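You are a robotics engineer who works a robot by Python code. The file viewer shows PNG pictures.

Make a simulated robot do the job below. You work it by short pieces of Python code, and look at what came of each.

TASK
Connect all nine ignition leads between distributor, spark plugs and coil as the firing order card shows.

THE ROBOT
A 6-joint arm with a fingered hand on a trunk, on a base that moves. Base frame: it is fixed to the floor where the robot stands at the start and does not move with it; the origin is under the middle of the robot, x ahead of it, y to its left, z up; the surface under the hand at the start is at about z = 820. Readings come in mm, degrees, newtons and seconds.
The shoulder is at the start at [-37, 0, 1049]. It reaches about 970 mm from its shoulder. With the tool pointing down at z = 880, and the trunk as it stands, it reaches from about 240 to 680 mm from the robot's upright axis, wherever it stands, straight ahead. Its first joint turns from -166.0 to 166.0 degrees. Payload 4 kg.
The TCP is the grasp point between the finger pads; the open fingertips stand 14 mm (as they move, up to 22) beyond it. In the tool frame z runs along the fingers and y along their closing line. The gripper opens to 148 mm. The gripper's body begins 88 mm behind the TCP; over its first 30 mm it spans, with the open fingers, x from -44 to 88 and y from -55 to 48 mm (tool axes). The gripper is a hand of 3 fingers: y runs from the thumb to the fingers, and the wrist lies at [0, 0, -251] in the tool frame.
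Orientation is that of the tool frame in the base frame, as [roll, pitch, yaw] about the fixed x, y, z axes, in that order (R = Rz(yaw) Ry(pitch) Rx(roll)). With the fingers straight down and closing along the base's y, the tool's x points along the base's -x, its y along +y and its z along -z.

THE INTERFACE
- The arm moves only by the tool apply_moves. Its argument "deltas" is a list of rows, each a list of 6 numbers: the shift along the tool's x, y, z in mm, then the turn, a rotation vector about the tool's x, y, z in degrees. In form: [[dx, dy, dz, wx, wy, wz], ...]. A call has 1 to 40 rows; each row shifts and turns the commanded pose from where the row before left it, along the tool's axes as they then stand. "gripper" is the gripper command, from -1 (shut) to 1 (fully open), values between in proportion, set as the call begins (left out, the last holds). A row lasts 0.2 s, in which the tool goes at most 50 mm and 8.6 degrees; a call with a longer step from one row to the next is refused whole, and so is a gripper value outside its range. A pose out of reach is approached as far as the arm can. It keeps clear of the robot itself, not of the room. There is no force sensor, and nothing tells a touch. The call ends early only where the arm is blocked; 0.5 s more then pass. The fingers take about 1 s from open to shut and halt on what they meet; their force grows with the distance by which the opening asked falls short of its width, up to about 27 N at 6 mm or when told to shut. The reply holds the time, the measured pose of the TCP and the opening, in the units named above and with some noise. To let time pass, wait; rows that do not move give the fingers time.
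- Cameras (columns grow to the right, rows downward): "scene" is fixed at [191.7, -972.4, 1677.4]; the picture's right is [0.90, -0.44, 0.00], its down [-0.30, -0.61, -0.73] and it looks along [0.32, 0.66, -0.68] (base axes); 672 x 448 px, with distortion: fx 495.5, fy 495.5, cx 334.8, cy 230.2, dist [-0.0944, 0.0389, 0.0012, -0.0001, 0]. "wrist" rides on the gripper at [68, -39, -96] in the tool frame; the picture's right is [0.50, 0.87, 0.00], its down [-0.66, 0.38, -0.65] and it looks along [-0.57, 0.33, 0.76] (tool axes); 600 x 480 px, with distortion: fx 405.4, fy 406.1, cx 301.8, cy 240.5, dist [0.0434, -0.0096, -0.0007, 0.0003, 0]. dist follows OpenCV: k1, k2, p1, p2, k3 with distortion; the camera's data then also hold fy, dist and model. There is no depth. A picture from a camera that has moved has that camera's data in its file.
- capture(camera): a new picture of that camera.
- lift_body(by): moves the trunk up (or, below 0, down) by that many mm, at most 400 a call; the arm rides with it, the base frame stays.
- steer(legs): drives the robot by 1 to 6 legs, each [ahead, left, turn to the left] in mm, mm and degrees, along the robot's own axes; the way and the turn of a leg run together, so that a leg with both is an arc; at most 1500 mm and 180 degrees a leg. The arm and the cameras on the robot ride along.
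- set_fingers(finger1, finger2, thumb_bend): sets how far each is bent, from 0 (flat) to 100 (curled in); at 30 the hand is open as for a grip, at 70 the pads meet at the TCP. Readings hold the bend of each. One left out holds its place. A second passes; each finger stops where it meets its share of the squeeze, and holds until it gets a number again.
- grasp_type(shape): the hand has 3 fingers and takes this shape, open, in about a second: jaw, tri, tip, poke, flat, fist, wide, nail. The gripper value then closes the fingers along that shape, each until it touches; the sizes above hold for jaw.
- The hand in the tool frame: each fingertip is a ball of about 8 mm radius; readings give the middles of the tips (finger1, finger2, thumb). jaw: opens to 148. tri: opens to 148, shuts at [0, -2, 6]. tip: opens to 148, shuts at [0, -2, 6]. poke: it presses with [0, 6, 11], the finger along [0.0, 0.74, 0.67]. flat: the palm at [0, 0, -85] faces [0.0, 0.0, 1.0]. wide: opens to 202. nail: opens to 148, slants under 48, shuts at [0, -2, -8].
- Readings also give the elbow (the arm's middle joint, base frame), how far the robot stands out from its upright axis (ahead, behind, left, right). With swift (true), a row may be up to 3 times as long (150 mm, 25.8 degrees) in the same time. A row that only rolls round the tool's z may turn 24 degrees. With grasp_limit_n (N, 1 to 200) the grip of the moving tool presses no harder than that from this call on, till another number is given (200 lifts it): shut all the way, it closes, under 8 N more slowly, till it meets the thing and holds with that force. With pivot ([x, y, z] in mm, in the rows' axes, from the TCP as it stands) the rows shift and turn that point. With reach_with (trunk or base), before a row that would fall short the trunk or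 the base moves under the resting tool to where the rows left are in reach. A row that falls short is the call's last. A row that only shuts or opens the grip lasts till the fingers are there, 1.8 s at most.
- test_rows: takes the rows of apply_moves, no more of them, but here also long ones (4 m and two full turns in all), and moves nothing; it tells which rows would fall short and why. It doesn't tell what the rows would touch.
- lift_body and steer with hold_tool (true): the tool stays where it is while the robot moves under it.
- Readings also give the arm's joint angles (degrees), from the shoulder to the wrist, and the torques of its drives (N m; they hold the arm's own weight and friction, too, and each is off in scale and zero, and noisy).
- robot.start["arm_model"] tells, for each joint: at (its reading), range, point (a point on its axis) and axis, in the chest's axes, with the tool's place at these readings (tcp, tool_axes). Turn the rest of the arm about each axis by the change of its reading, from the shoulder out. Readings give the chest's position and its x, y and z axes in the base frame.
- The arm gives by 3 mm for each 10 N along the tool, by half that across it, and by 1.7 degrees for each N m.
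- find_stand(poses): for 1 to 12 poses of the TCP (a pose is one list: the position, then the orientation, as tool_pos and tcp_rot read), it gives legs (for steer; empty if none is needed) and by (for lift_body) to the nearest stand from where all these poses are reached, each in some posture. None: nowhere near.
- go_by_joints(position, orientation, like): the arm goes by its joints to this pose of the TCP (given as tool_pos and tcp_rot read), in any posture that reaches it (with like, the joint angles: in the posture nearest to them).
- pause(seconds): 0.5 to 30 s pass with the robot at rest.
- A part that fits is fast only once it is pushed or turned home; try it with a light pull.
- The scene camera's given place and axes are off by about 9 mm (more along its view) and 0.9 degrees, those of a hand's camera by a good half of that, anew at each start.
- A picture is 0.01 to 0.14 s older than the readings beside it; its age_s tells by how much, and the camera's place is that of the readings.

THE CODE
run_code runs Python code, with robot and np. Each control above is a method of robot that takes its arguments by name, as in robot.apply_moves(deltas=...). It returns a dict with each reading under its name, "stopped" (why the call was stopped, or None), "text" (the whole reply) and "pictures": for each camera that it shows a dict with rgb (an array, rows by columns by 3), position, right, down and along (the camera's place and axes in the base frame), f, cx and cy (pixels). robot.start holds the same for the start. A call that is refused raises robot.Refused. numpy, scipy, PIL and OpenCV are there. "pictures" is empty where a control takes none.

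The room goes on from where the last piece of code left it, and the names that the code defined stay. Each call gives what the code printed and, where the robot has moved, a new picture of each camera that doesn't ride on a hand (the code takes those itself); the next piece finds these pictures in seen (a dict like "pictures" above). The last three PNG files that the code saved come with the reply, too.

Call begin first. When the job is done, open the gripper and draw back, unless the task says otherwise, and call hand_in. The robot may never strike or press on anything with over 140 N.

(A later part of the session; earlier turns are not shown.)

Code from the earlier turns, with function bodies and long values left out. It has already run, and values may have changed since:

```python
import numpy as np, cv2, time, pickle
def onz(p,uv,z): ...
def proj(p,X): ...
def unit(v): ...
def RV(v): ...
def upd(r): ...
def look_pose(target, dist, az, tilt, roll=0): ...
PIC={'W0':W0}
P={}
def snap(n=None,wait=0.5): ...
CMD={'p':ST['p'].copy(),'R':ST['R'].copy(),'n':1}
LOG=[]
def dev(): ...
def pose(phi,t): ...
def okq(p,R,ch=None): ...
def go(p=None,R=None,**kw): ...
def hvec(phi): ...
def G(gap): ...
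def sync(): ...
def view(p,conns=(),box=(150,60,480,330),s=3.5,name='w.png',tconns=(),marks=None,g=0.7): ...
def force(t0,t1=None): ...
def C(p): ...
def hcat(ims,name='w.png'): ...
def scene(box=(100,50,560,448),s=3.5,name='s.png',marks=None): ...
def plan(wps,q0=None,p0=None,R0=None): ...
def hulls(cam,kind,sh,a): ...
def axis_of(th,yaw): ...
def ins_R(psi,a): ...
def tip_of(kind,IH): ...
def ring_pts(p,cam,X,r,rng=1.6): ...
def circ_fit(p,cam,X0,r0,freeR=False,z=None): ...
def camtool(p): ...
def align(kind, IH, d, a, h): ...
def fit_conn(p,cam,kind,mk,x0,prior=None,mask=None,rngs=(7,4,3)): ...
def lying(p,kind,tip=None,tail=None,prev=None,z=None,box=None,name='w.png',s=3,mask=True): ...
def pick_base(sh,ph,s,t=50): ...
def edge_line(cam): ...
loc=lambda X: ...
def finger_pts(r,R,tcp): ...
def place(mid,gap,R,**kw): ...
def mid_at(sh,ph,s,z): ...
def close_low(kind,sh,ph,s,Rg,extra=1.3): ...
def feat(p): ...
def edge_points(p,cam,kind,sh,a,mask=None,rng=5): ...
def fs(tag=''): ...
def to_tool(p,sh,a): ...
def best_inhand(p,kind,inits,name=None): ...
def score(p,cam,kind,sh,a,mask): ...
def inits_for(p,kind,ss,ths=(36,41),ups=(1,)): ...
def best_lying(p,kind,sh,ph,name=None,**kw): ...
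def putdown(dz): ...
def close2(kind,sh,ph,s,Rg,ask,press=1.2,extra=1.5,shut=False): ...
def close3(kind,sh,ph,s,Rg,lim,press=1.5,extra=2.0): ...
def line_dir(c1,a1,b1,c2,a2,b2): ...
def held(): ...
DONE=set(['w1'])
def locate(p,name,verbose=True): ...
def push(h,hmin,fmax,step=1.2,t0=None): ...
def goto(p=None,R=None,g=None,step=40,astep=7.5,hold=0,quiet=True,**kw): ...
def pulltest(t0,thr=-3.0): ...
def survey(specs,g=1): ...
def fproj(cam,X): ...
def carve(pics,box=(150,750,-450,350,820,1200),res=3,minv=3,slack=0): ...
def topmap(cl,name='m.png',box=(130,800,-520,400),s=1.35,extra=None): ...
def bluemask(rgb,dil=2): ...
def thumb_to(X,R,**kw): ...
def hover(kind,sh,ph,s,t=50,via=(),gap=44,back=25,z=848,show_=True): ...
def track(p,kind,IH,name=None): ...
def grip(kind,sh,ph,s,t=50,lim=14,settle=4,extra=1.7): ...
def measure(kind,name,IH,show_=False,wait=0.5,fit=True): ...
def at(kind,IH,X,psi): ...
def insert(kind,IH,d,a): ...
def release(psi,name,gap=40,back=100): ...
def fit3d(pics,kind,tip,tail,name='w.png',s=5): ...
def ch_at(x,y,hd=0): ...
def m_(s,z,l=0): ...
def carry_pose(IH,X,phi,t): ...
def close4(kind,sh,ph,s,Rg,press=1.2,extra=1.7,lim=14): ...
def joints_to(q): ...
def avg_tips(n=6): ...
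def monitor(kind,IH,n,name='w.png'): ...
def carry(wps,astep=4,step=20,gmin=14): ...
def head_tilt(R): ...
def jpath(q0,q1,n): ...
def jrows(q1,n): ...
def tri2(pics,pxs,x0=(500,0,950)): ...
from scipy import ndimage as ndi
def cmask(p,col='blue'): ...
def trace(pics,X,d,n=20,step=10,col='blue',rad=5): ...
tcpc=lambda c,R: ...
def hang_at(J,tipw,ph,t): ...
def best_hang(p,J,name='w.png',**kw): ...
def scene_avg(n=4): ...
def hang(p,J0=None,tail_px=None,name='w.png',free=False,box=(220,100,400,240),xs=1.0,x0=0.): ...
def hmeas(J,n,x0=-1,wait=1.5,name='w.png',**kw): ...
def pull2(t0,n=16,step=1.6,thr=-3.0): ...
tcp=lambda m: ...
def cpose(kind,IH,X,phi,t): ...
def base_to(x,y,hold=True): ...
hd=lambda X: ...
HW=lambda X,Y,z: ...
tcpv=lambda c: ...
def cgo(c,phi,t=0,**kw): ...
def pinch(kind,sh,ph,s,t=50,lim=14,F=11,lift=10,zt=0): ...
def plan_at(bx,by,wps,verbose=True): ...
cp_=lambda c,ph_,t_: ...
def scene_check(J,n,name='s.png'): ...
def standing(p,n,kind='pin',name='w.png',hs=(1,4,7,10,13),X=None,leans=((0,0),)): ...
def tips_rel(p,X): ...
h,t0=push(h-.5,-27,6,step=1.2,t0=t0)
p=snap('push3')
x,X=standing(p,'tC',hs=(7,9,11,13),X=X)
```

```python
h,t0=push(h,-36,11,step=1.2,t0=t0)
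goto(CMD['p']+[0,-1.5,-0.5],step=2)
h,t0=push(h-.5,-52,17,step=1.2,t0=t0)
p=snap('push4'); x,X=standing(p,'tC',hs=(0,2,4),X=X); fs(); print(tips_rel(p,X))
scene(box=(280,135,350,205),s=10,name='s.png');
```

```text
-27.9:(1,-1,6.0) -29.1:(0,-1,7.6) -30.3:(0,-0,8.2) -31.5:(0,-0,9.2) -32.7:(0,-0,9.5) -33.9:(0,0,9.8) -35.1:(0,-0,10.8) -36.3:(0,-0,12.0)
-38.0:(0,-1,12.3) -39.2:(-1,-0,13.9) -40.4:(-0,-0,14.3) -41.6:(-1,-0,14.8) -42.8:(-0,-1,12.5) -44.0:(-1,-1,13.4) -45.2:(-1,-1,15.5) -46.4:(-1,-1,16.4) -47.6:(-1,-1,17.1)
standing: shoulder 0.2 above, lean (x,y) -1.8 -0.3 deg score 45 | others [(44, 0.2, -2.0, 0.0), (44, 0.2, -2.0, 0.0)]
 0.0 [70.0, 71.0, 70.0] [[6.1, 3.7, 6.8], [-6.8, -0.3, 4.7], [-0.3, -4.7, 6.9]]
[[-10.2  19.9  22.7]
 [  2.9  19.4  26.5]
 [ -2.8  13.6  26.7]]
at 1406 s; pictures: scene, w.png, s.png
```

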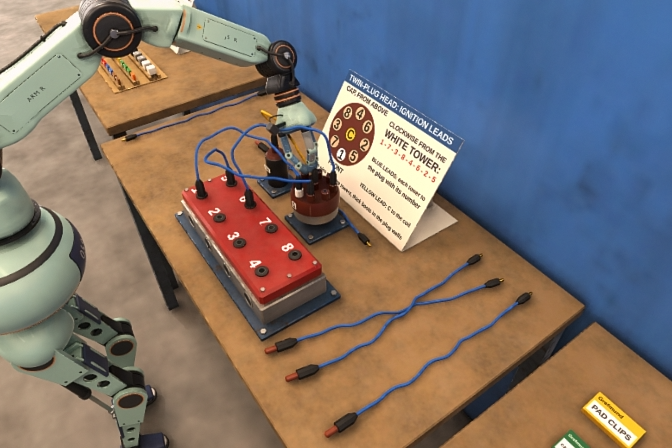

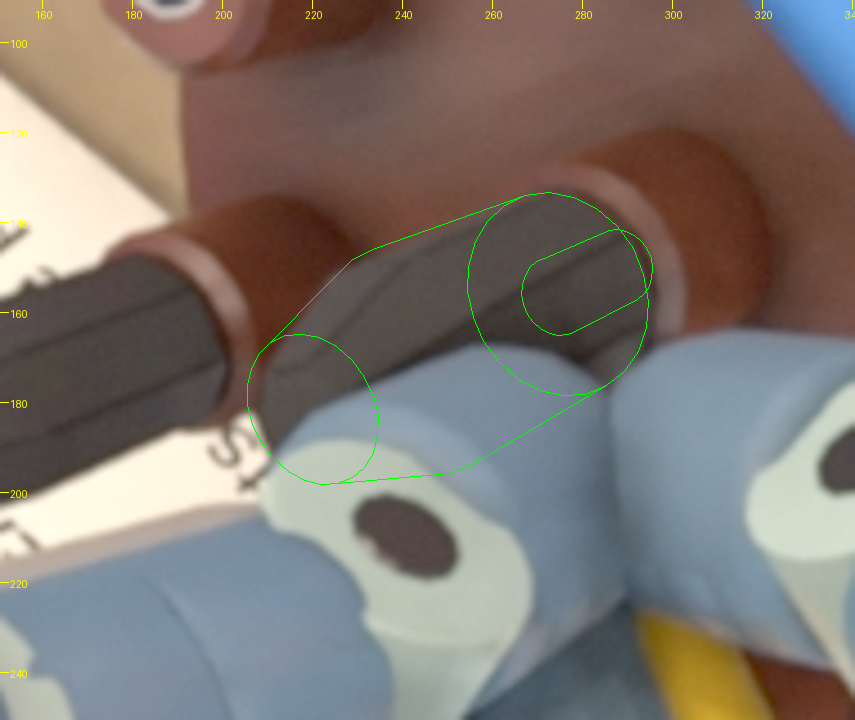

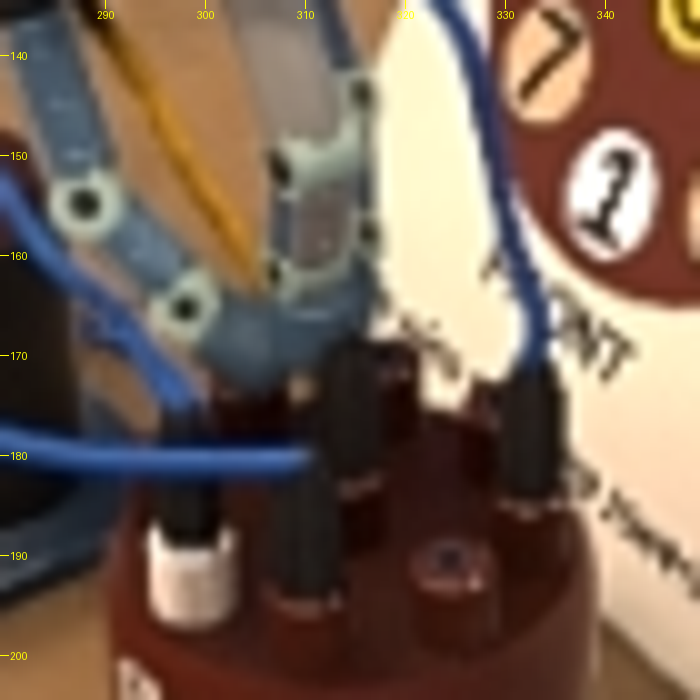

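```python
def pull3(t0,thr=-3.5,n=22):
    out=[]
    for i in range(n):
        goto(CMD['p']+[0,0,2.2]);F=force(t0);out.append('%.1f'%F[2])
        if F[2]<thr: break
    print('pull',' '.join(out))
pull3(t0); p=snap('pulled'); x,X=standing(p,'tC',hs=(0,2,5),name=None,X=X)
goto(CMD['p']+[0,0,-2],g=G(40),hold=4,grasp_limit_n=200); goto(CMD['p']+[0,0,40],step=8); DONE.add('tC')
p=snap('rel'); x,X=standing(p,'tC',hs=(0,2,5))
goto(CMD['p']+[0,0,150],step=12); sync()
scene(box=(170,40,400,260),s=4,name='s.png');
```

```text
pull 14.6 12.3 9.9 8.2 5.8 4.2 2.8 1.0 -0.1 -1.0 -1.7 -2.1 -1.8 -1.6 -2.3 -2.6 -2.6 -4.1
standing: shoulder -1.2 above, lean (x,y) -3.5 0.6 deg score 62 | others [(60, -1.0, -3.0, 1.0), (51, -1.0, -1.0, -1.0)]
standing: shoulder 1.9 above, lean (x,y) -2.3 2.3 deg score 84 | others [(84, 1.9, -2.0, 2.0), (83, 1.9, -2.0, 2.0)]
at 1422 s; pictures: scene, w.png, s.png
```

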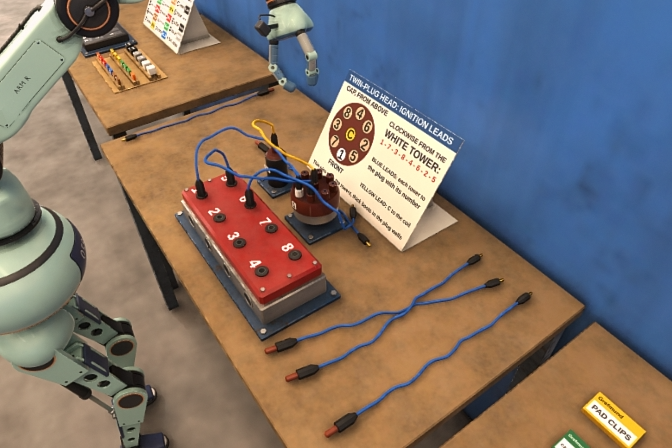

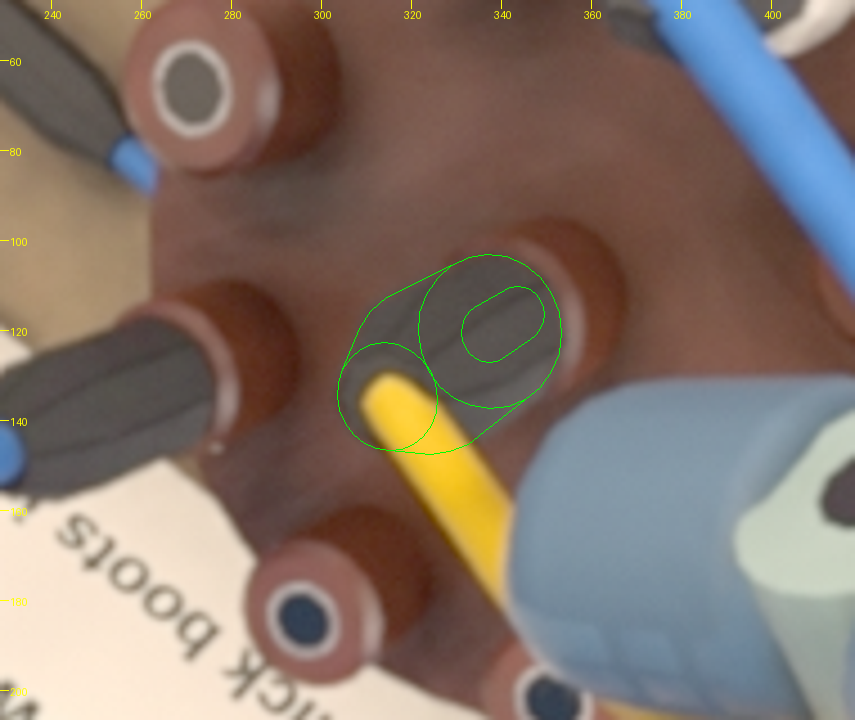

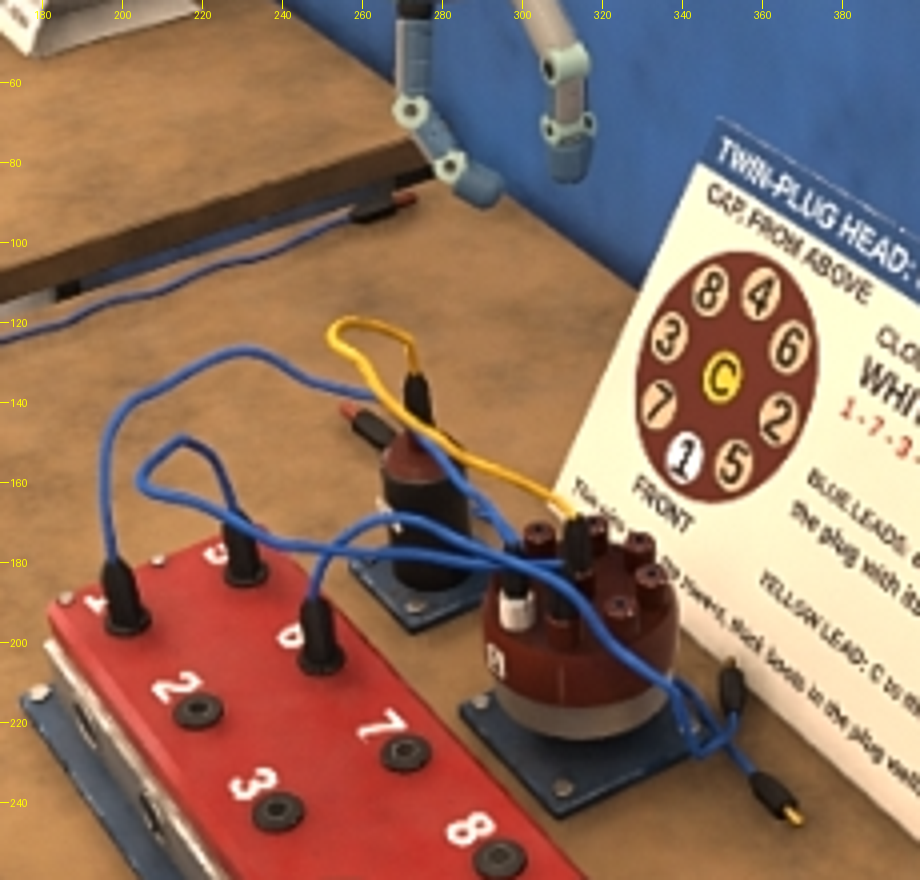

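```python
print([np.round(x,1) for x in LOG[-2:]]); DONE.discard('t6')
upd(robot.pause(seconds=2)); scene(box=(170,90,420,310),s=4,name='s.png')
go(CMD['p']+[-60,-100,0],pose(250,5),g=1); base_to(20,-130)
specs=[([560,-250,880],340,10,25),([560,-250,880],340,70,25),([560,-250,880],360,-50,15)]
for s_ in specs:
    p_,R_=look_pose(*s_); print(np.round(p_),okq(p_,R_))
VY=survey(specs)
hcat([view(p,box=(100,40,500,440),s=1.25,name=None,g=0.8) for p in VY])
```

```text
[array([-0.5,  1.7, -1.4,  0.4, -0. , -0.2]), array([-2.7,  3. , -2.5,  0.4, -0. , -0.2])]
base [16.4, -125.3, -0.0] None gap 147.0
[ 467. -267. 1074.]   90/  72/ -81
[ 528. -339. 1074.]   85/  62/-137
[ 518. -201. 1107.]   73/  89/ -29
at 1438 s; pictures: scene, s.png, w.png
```

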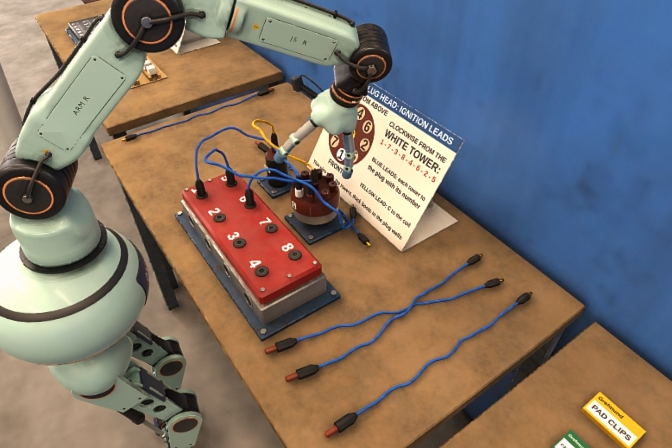

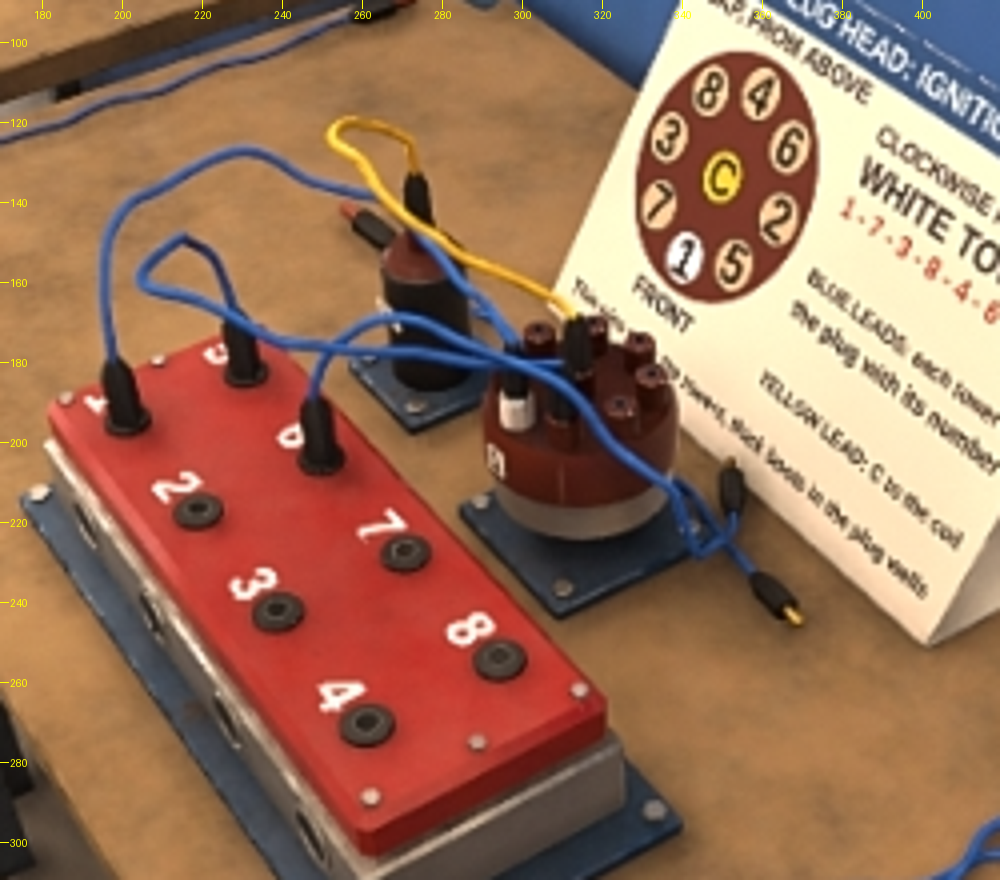

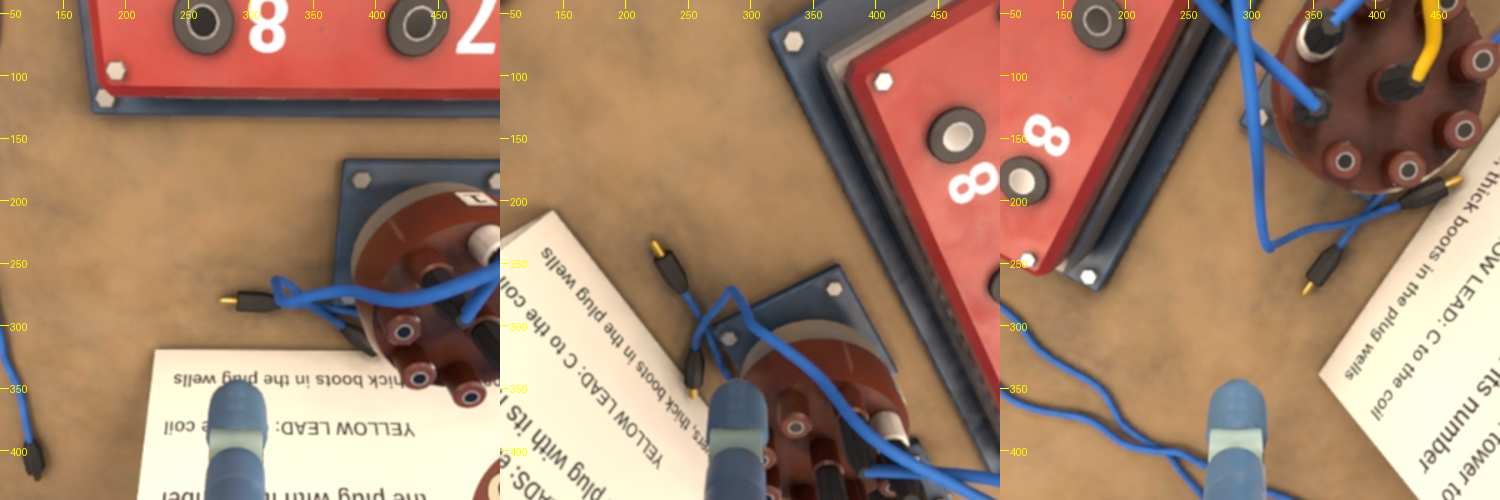

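```python
hcat([view(VY[0],box=(220,210,460,380),s=2.6,name=None,g=0.8),view(VY[1],box=(190,220,370,390),s=2.6,name=None,g=0.8),view(VY[2],box=(280,130,490,300),s=2.6,name=None,g=0.8)],'s.png')
A,ea=tri2(VY,[None,(255,358),(470,183)],(660,-170,830));B,eb=tri2(VY,[(373,303),(255,319),(419,204)],(640,-200,830));print(A,ea,B,eb)
K,ek=tri2(VY,[(319,262),(284,271),(314,238)],(580,-250,880)); print('kink',K,ek)
sh6,a6=fit3d(VY[1:],'pin',A,B)
T=trace(VY,sh6-a6*35.3,unit(K-B),9); print(np.round(T))
K2,e=tri2(VY,[(345,277),(300,305),(308,190)],(560,-220,920)); print(K2,e)
```

```text
[ 659.17 -109.9   834.36] 1.3 [ 639.09 -155.74  830.99] 0.7
kink [ 570.77 -232.96  895.73] 4.2
sh [ 654.98 -121.6   829.12] axis [0.39 0.9  0.21] heading 67 dip -12 tip [ 660.11 -109.65  831.91]
[[ 641. -153.  822.]
 [ 637. -160.  828.]
 [ 632. -166.  834.]
 [ 626. -175.  837.]
 [ 620. -181.  842.]
 [ 615. -188.  847.]
 [ 608. -195.  850.]
 [ 602. -200.  858.]
 [ 597. -205.  866.]
 [ 589. -211.  869.]]
[ 556.   -210.79  920.3 ] 21.1
at 1438 s; pictures: s.png, w.png
```

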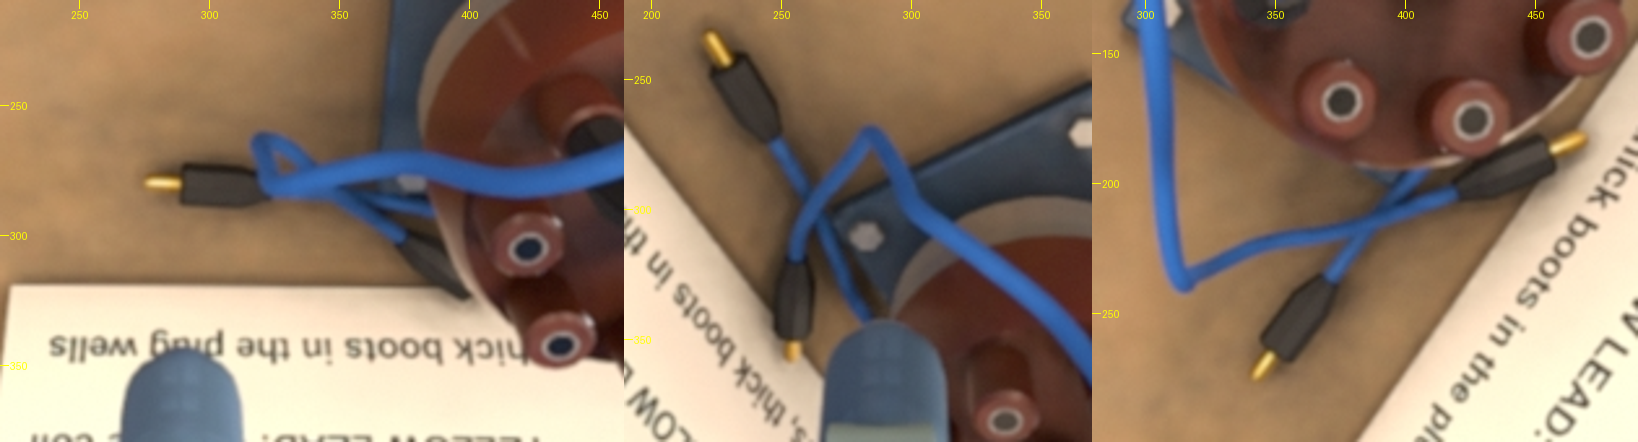

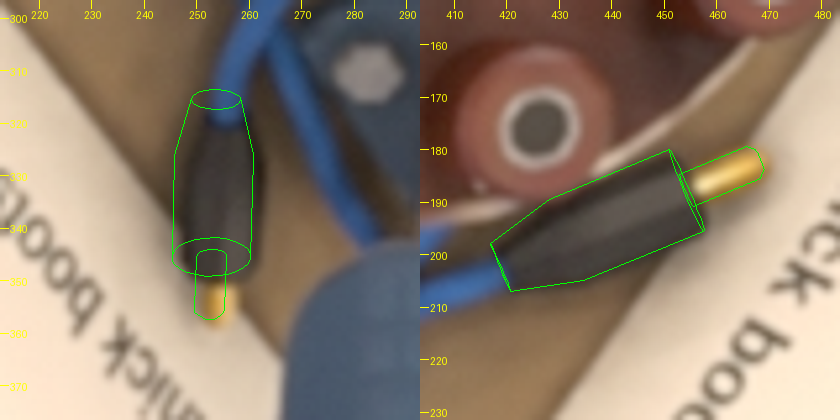

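```python
def poser(ph_,t_,roll):
    # roll>0 leans the hand's body to the right of the heading
    return RV(hvec(ph_)*roll)@pose(ph_,t_)
Rc=poser(66,24,12); print(np.round(-Rc[:,2],2))
cc=np.array([625.5,-175,840]); up=-Rc[:,2]
wps=[(tcpc(np.array([580,-260,1120.]),pose(150,5)),pose(150,5)),(tcpc(cc+[-10,-70,220],Rc),Rc),(tcpc(cc+up*70+[8,-5,5],Rc),Rc)]
ok,q=plan(wps+[(tcpc(cc,Rc),Rc)])
```

```text
[ 0.01 -0.45  0.89]
path: margin 27 jump 5 min|q5| 79 end [14. 34.  0. 67.  2. 79. 15.]
path: margin 28 jump 4 min|q5| 81 end [21. 46.  0. 60. 26. 82. 88.]
path: margin 36 jump 3 min|q5| 67 end [18. 58.  0. 62. 29. 67. 85.]
path: margin 51 jump 3 min|q5| 59 end [15. 62.  0. 66. 32. 59. 82.]
at 1438 s; pictures: none, as the robot has not moved
```

```python
go(*wps[0],g=G(26)); go(*wps[1],step=20); go(*wps[2],step=12); sync(); pH=snap('h6'); cam=C(pH); print(dev())
sh6,ph6=best_lying(pH,'pin',np.array([653.5,-123,827.8]),66,name=None)
T=trace([VY[1],VY[2],pH,pH],sh6-hvec(ph6)*35.3,unit(K-B),8); print(np.round(T,1))
view(pH,[('pin',sh6,hvec(ph6))],box=(130,0,480,350),s=2.6,marks=[tuple(proj(cam,x)) for x in T[:9]])
scene(box=(250,120,420,290),s=5,name='s.png');
```

```text
(array([ 0.5 , -0.39, -0.47]), array([-0.02, -0.1 , -0.1 ]))
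score 99 lying sh [ 651.96 -120.77  827.8 ] ph 69.4 res 0.21 n 140
[[ 639.5 -153.8  827.8]
 [ 633.8 -163.7  828.8]
 [ 628.2 -171.2  832.5]
 [ 622.6 -178.2  837.3]
 [ 617.7 -184.8  843.2]
 [ 612.4 -191.1  848.9]
 [ 605.4 -197.3  853.2]
 [ 598.8 -203.1  857.9]
 [ 591.9 -208.9  862.2]]
at 1447 s; pictures: scene, w.png, s.png
```

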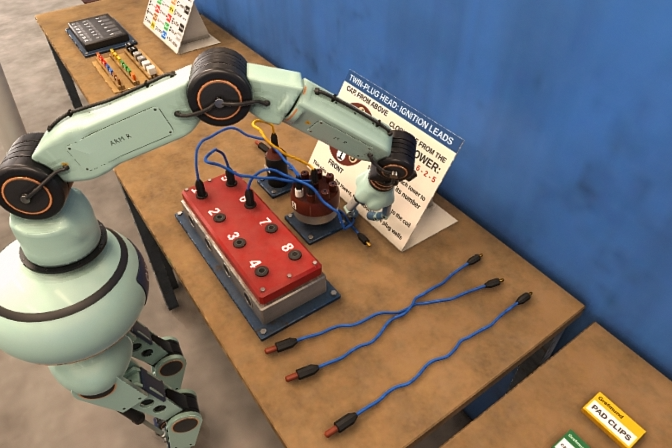

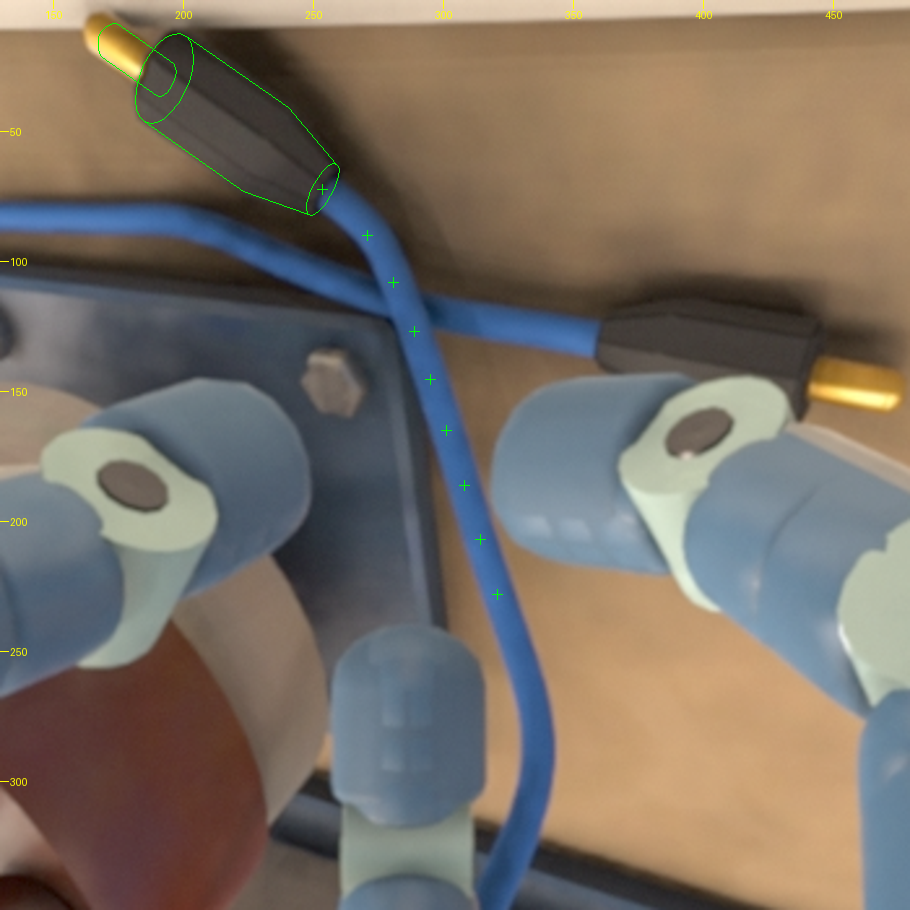

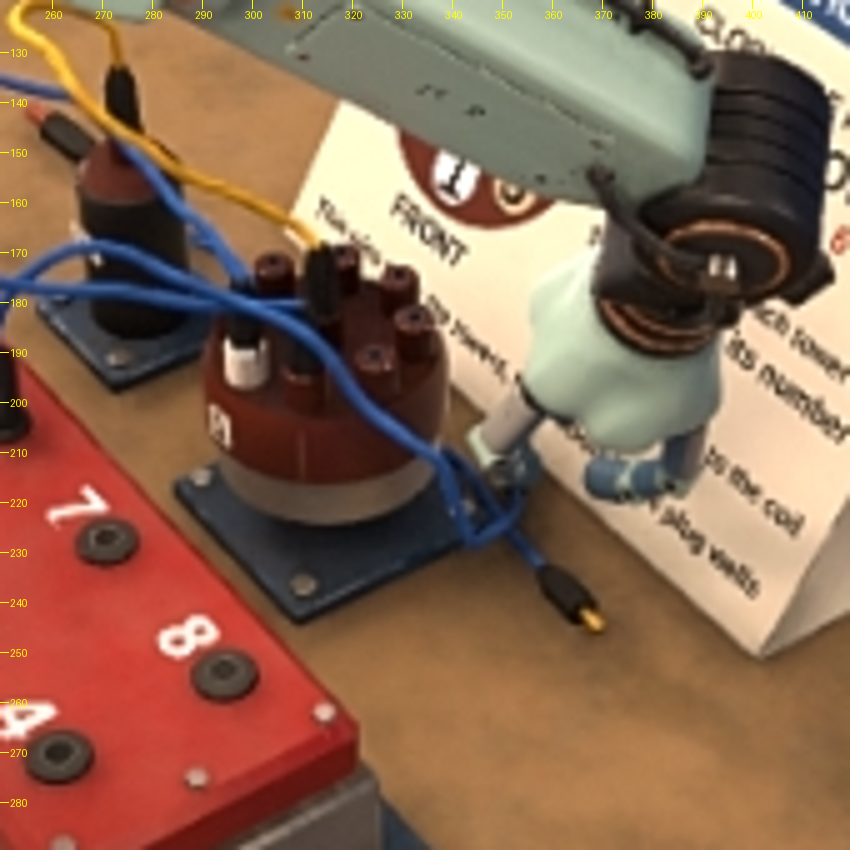

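```python
cc=np.array([619.8,-182,842])
for k,off in [(30,[4,-3,2]),(12,[1,-1,0]),(0,[0,0,0])]:
    goto(tcpc(cc+up*k+off,Rc),Rc,g=G(20),step=4,hold=1); print(k,dev()[0])
p=snap('cage1'); I1=view(p,box=(170,40,420,330),s=2.2,name=None)
goto(g=-1,grasp_limit_n=10,hold=6); fs('shut')
goto(CMD['p']+up*25+[0,-6,0],step=4); p=snap('cage2',1); fs(); I2=view(p,box=(170,40,420,330),s=2.2,name=None); hcat([I1,I2])
scene(box=(250,120,420,290),s=5,name='s.png');
```

```text
30 [-0.19  0.26 -0.27]
12 [-0.95 -0.62 -1.08]
0 [-0.15  0.89 -1.06]
shut 0.0 [69.0, 69.0, 70.0] [[6.4, 4.6, 8.1], [-6.4, 4.3, 8.3], [0.2, -3.9, 8.7]]
 0.0 [69.0, 69.0, 70.0] [[6.4, 4.6, 8.1], [-6.4, 4.3, 8.3], [0.2, -3.9, 8.7]]
at 1459 s; pictures: scene, w.png, s.png
```

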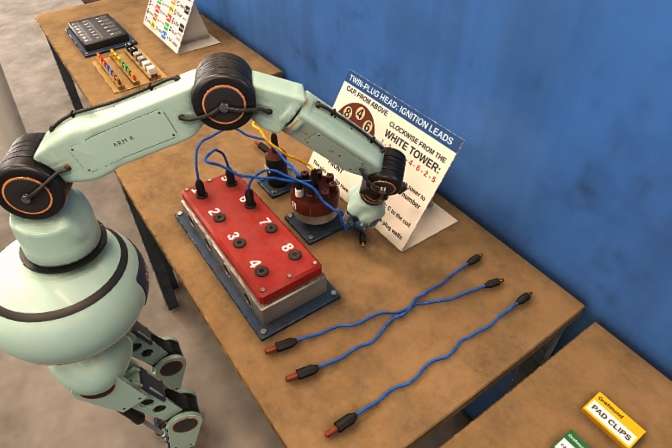

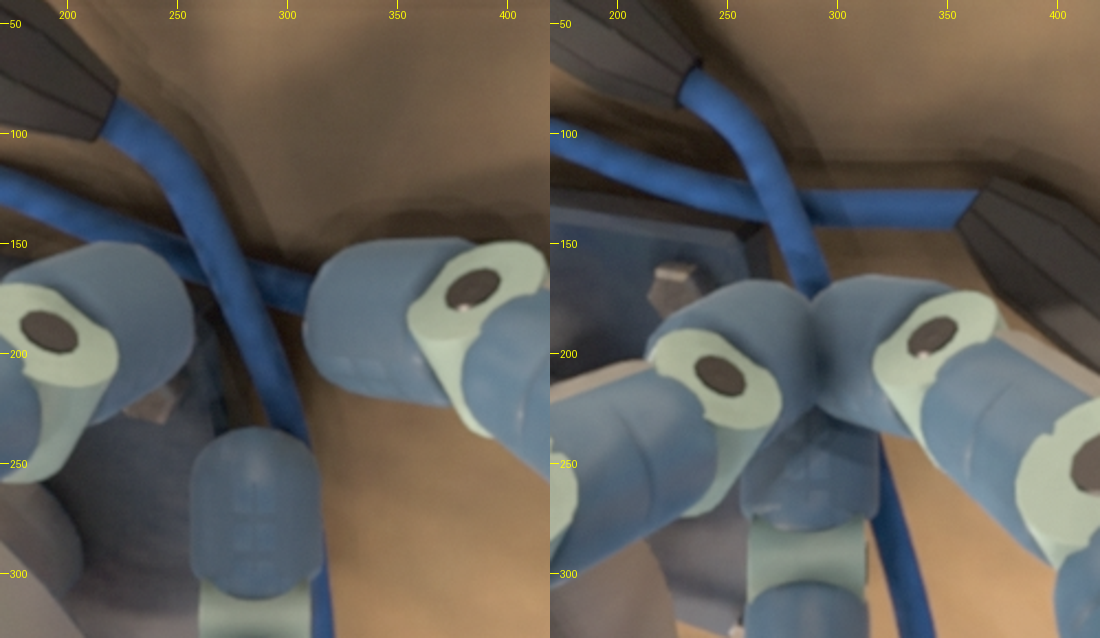

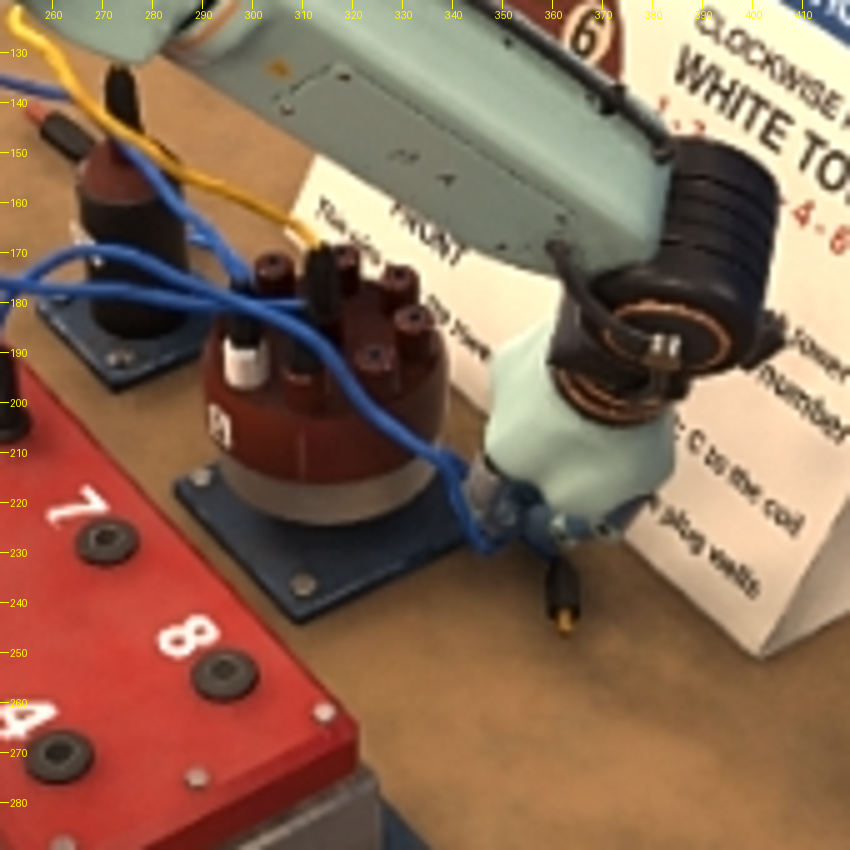

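```python
p1,p2=PIC['cage1'],PIC['cage2']
goto(g=G(30),hold=3,grasp_limit_n=200); goto(CMD['p']+[25,-15,15],poser(60,18,16),step=6,astep=2); p3=snap('cage3')
s_,f_=best_lying(p3,'pin',sh6,ph6,name=None)
T2=trace([VY[1],VY[2],p3,p3,p2],s_-hvec(f_)*35.3,unit(K-B),9); print(np.round(T2,1))
hcat([view(p,box=(150,20,420,330),s=1.9,name=None,marks=[tuple(proj(C(p),x)) for x in T2]) for p in (p1,p2,p3)])
```

```text
score 130 lying sh [ 650.6  -124.09  827.8 ] ph 64.7 res 0.22 n 128
[[ 635.5 -156.   827.8]
 [ 631.7 -166.9  829.6]
 [ 627.  -174.1  835.6]
 [ 620.4 -181.2  839.2]
 [ 615.9 -188.   845.4]
 [ 609.3 -193.6  850.8]
 [ 603.2 -198.7  857. ]
 [ 595.9 -204.5  861.2]
 [ 589.2 -211.3  864.7]
 [ 583.9 -217.3  871.5]]
at 1464 s; pictures: scene, w.png
```

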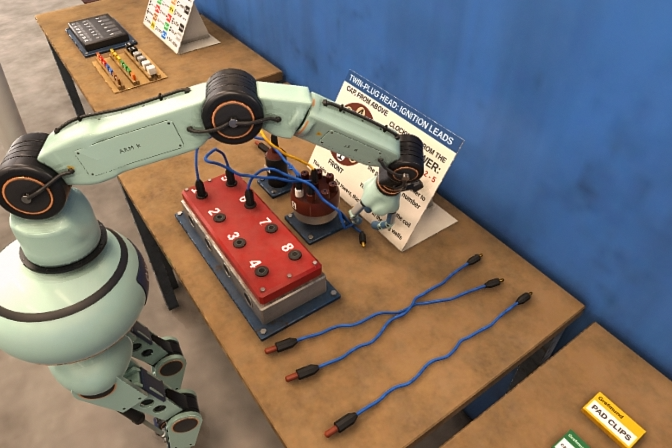

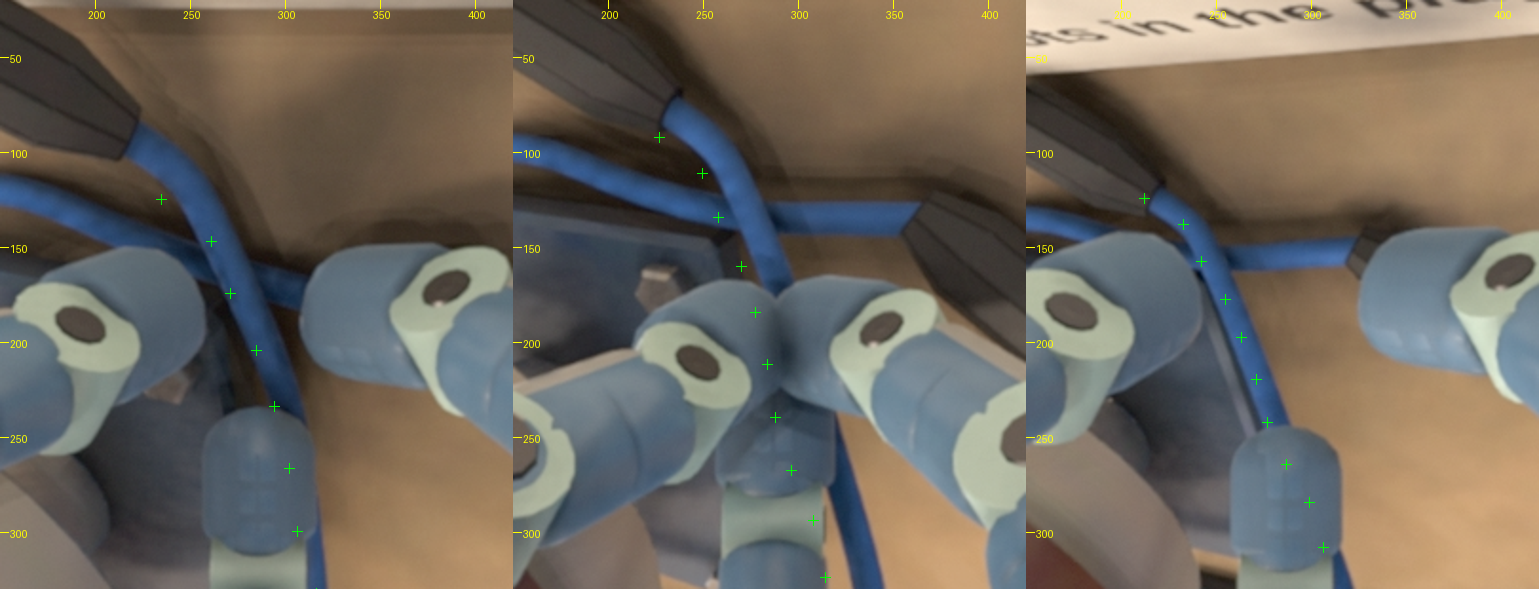

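```python
Rc=poser(57,22,12); up=-Rc[:,2]; cc=np.array([611.8,-191.5,845.3])
for k,off in [(28,[5,-4,2]),(12,[1,-1,0]),(0,[0,0,0])]:
    goto(tcpc(cc+up*k+off,Rc),Rc,g=G(22),step=4,astep=2,hold=1); print(k,dev()[0])
p=snap('cage1'); I1=view(p,box=(170,40,420,330),s=2.2,name=None,marks=[tuple(proj(C(p),x)) for x in T2])
goto(g=-1,grasp_limit_n=10,hold=6); fs('shut')
goto(CMD['p']+up*22+[0,-6,0],step=4); p=snap('cage2',1); fs(); I2=view(p,box=(170,40,420,330),s=2.2,name=None); hcat([I1,I2])
```

```text
28 [0.84 0.35 0.56]
12 [-1.44 -1.46 -0.22]
0 [-2.05 -1.09 -0.14]
shut 0.0 [69.0, 69.0, 70.0] [[5.6, 4.2, 7.5], [-6.4, 4.0, 7.4], [0.0, -4.3, 8.3]]
 0.0 [69.0, 69.0, 70.0] [[5.6, 4.2, 7.5], [-6.4, 4.0, 7.4], [0.0, -4.3, 8.3]]
at 1475 s; pictures: scene, w.png
```

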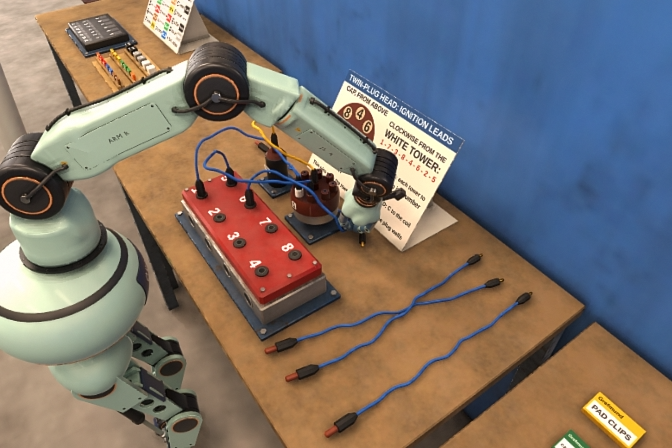

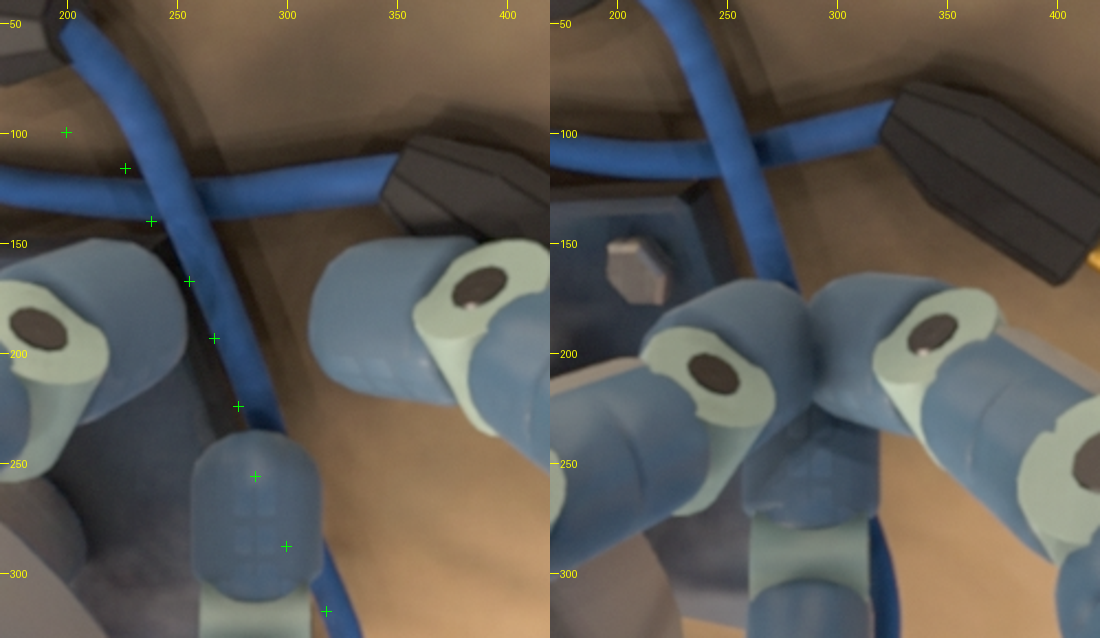

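```python
goto(CMD['p']+up*40+[10,-25,0],g=G(40),step=8,grasp_limit_n=200); goto(CMD['p']+[0,-30,130],step=15)
go([560,-300,1130],pose(150,5),g=1)
specs=[([540,-210,940],290,-45,22),([540,-210,940],290,10,30),([540,-210,940],290,70,28)]
VY=survey(specs)
hcat([view(p,box=(100,40,500,440),s=1.25,name=None,g=0.8) for p in VY])
```

```text
at 1491 s; pictures: scene, w.png
```

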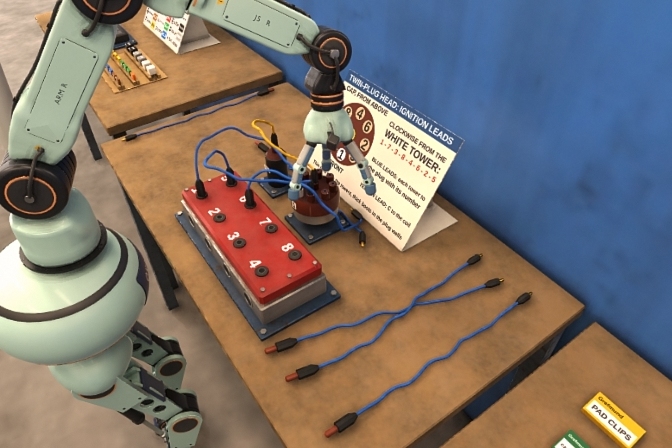

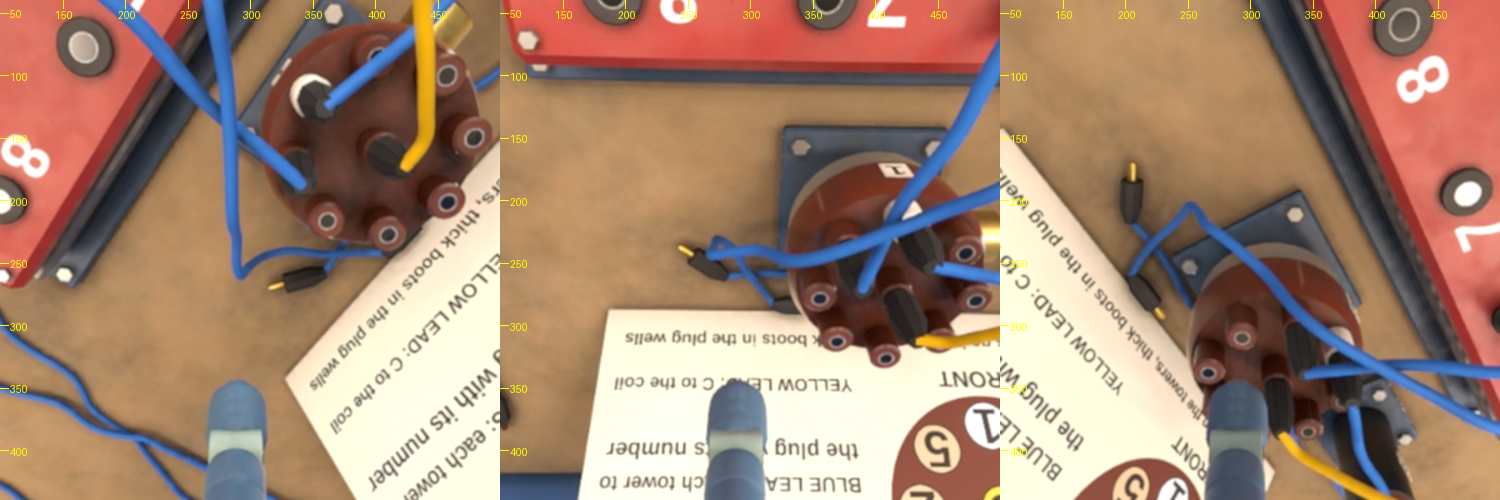

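```python
K,ek=tri2(VY,[(292,259),(274,232),(252,204)],(580,-240,880)); print('kink',K,ek)
# second point: search along the first view's ray
best=None
for z in np.arange(K[2]-5,K[2]+70,1.):
    X_=onz(C(VY[0]),(289,232),z); sc=0
    for p in VY[1:]:
        q=proj(C(p),X_); m=cmask(p); sc+=ndi.distance_transform_edt(~m)[int(round(q[1])),int(round(q[0]))]
    if best is None or sc<best[0]: best=(sc,X_)
print(best)
T=trace(VY,K,unit(best[1]-K),24,rad=6); print(np.round(T))
hcat([view(p,box=(200,100,500,340),s=1.7,name=None,marks=[tuple(proj(C(p),x)) for x in T]) for p in VY])
```

```text
kink [ 563.87 -230.07  903.48] 8.6
(np.float64(0.0), array([ 532.34, -206.15,  952.48]))
[[ 564. -230.  903.]
 [ 561. -226.  913.]
 [ 558. -225.  923.]
 [ 554. -224.  932.]
 [ 549. -222.  940.]
 [ 542. -217.  947.]
 [ 537. -212.  955.]
 [ 531. -204.  959.]
 [ 526. -200.  967.]
 [ 523. -196.  977.]
 [ 519. -193.  986.]
 [ 514. -189.  993.]
 [ 508. -183.  999.]
 [ 501. -176. 1004.]
 [ 495. -169. 1007.]
 [ 488. -163. 1010.]
 [ 480. -157. 1014.]
 [ 473. -150. 1016.]
 [ 466. -144. 1020.]
 [ 459. -139. 1025.]
 [ 452. -133. 1028.]
 [ 444. -126. 1030.]
 [ 435. -120. 1028.]]
at 1491 s; pictures: w.png
```

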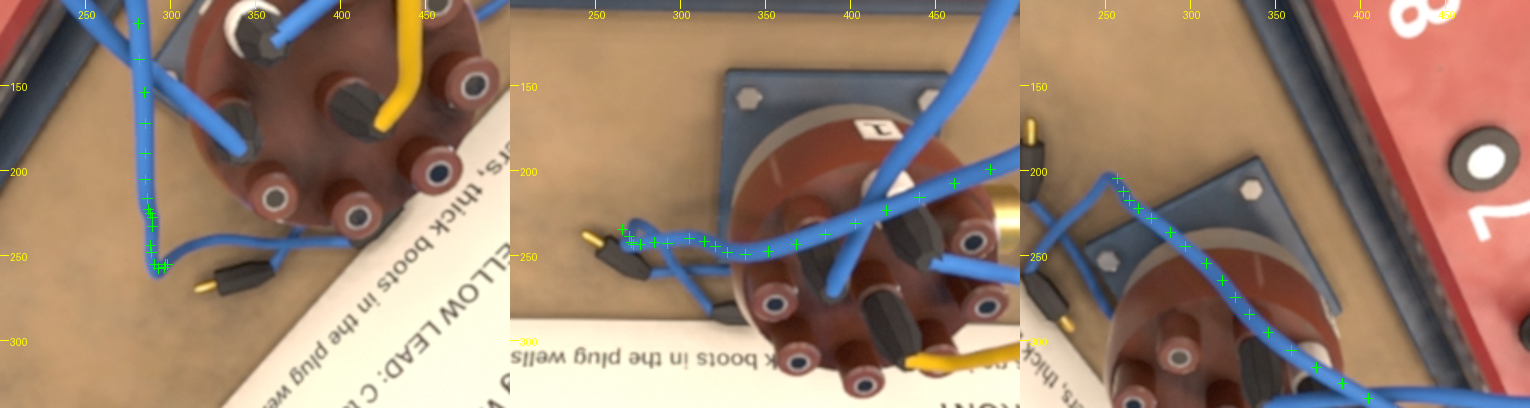

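```python
Rc=poser(322,10,12); up=-Rc[:,2]; cc=np.array([545,-219,944.])+np.array([-0.5,0.43,-0.74])*2
wps=[(tcpc(cc+up*130+[15,-20,0],Rc),Rc),(tcpc(cc+up*45+[12,-12,0],Rc),Rc)]
ok,q=plan(wps+[(tcpc(cc,Rc),Rc)])
if ok:
    go(*wps[0],g=G(26)); go(*wps[1],step=12); sync(); goto(tcpc(cc+up*12+[3,-3,0],Rc),step=5); goto(tcpc(cc,Rc),step=3,hold=1); print(dev()[0])
    p=snap('cage1'); I1=view(p,box=(170,40,420,330),s=2.2,name=None,marks=[tuple(proj(C(p),x)) for x in T[:12]])
    goto(g=-1,grasp_limit_n=10,hold=6); fs('shut')
    goto(CMD['p']+[0,-20,25],step=4); p=snap('cage2',1); fs(); I2=view(p,box=(170,40,420,330),s=2.2,name=None); hcat([I1,I2])
    scene(box=(250,120,420,290),s=5,name='s.png');
```

```text
path: margin 4 jump 9 min|q5| 39 end [  17.   17.    0.  107.   14.   39. -168.]
path: margin 3 jump 4 min|q5| 28 end [  15.   26.    0.  108.   17.   28. -169.]
path: margin 1 jump 3 min|q5| 22 end [  13.   31.    0.  109.   20.   22. -171.]
[-0.22 -0.63 -0.7 ]
shut 0.1 [69.0, 68.0, 70.0] [[7.1, 3.9, 7.8], [-9.7, 5.2, 8.2], [-0.6, -5.6, 8.4]]
 0.1 [69.0, 68.0, 70.0] [[7.1, 3.9, 7.8], [-9.7, 5.2, 8.2], [-0.6, -5.6, 8.4]]
at 1503 s; pictures: scene, w.png, s.png
```

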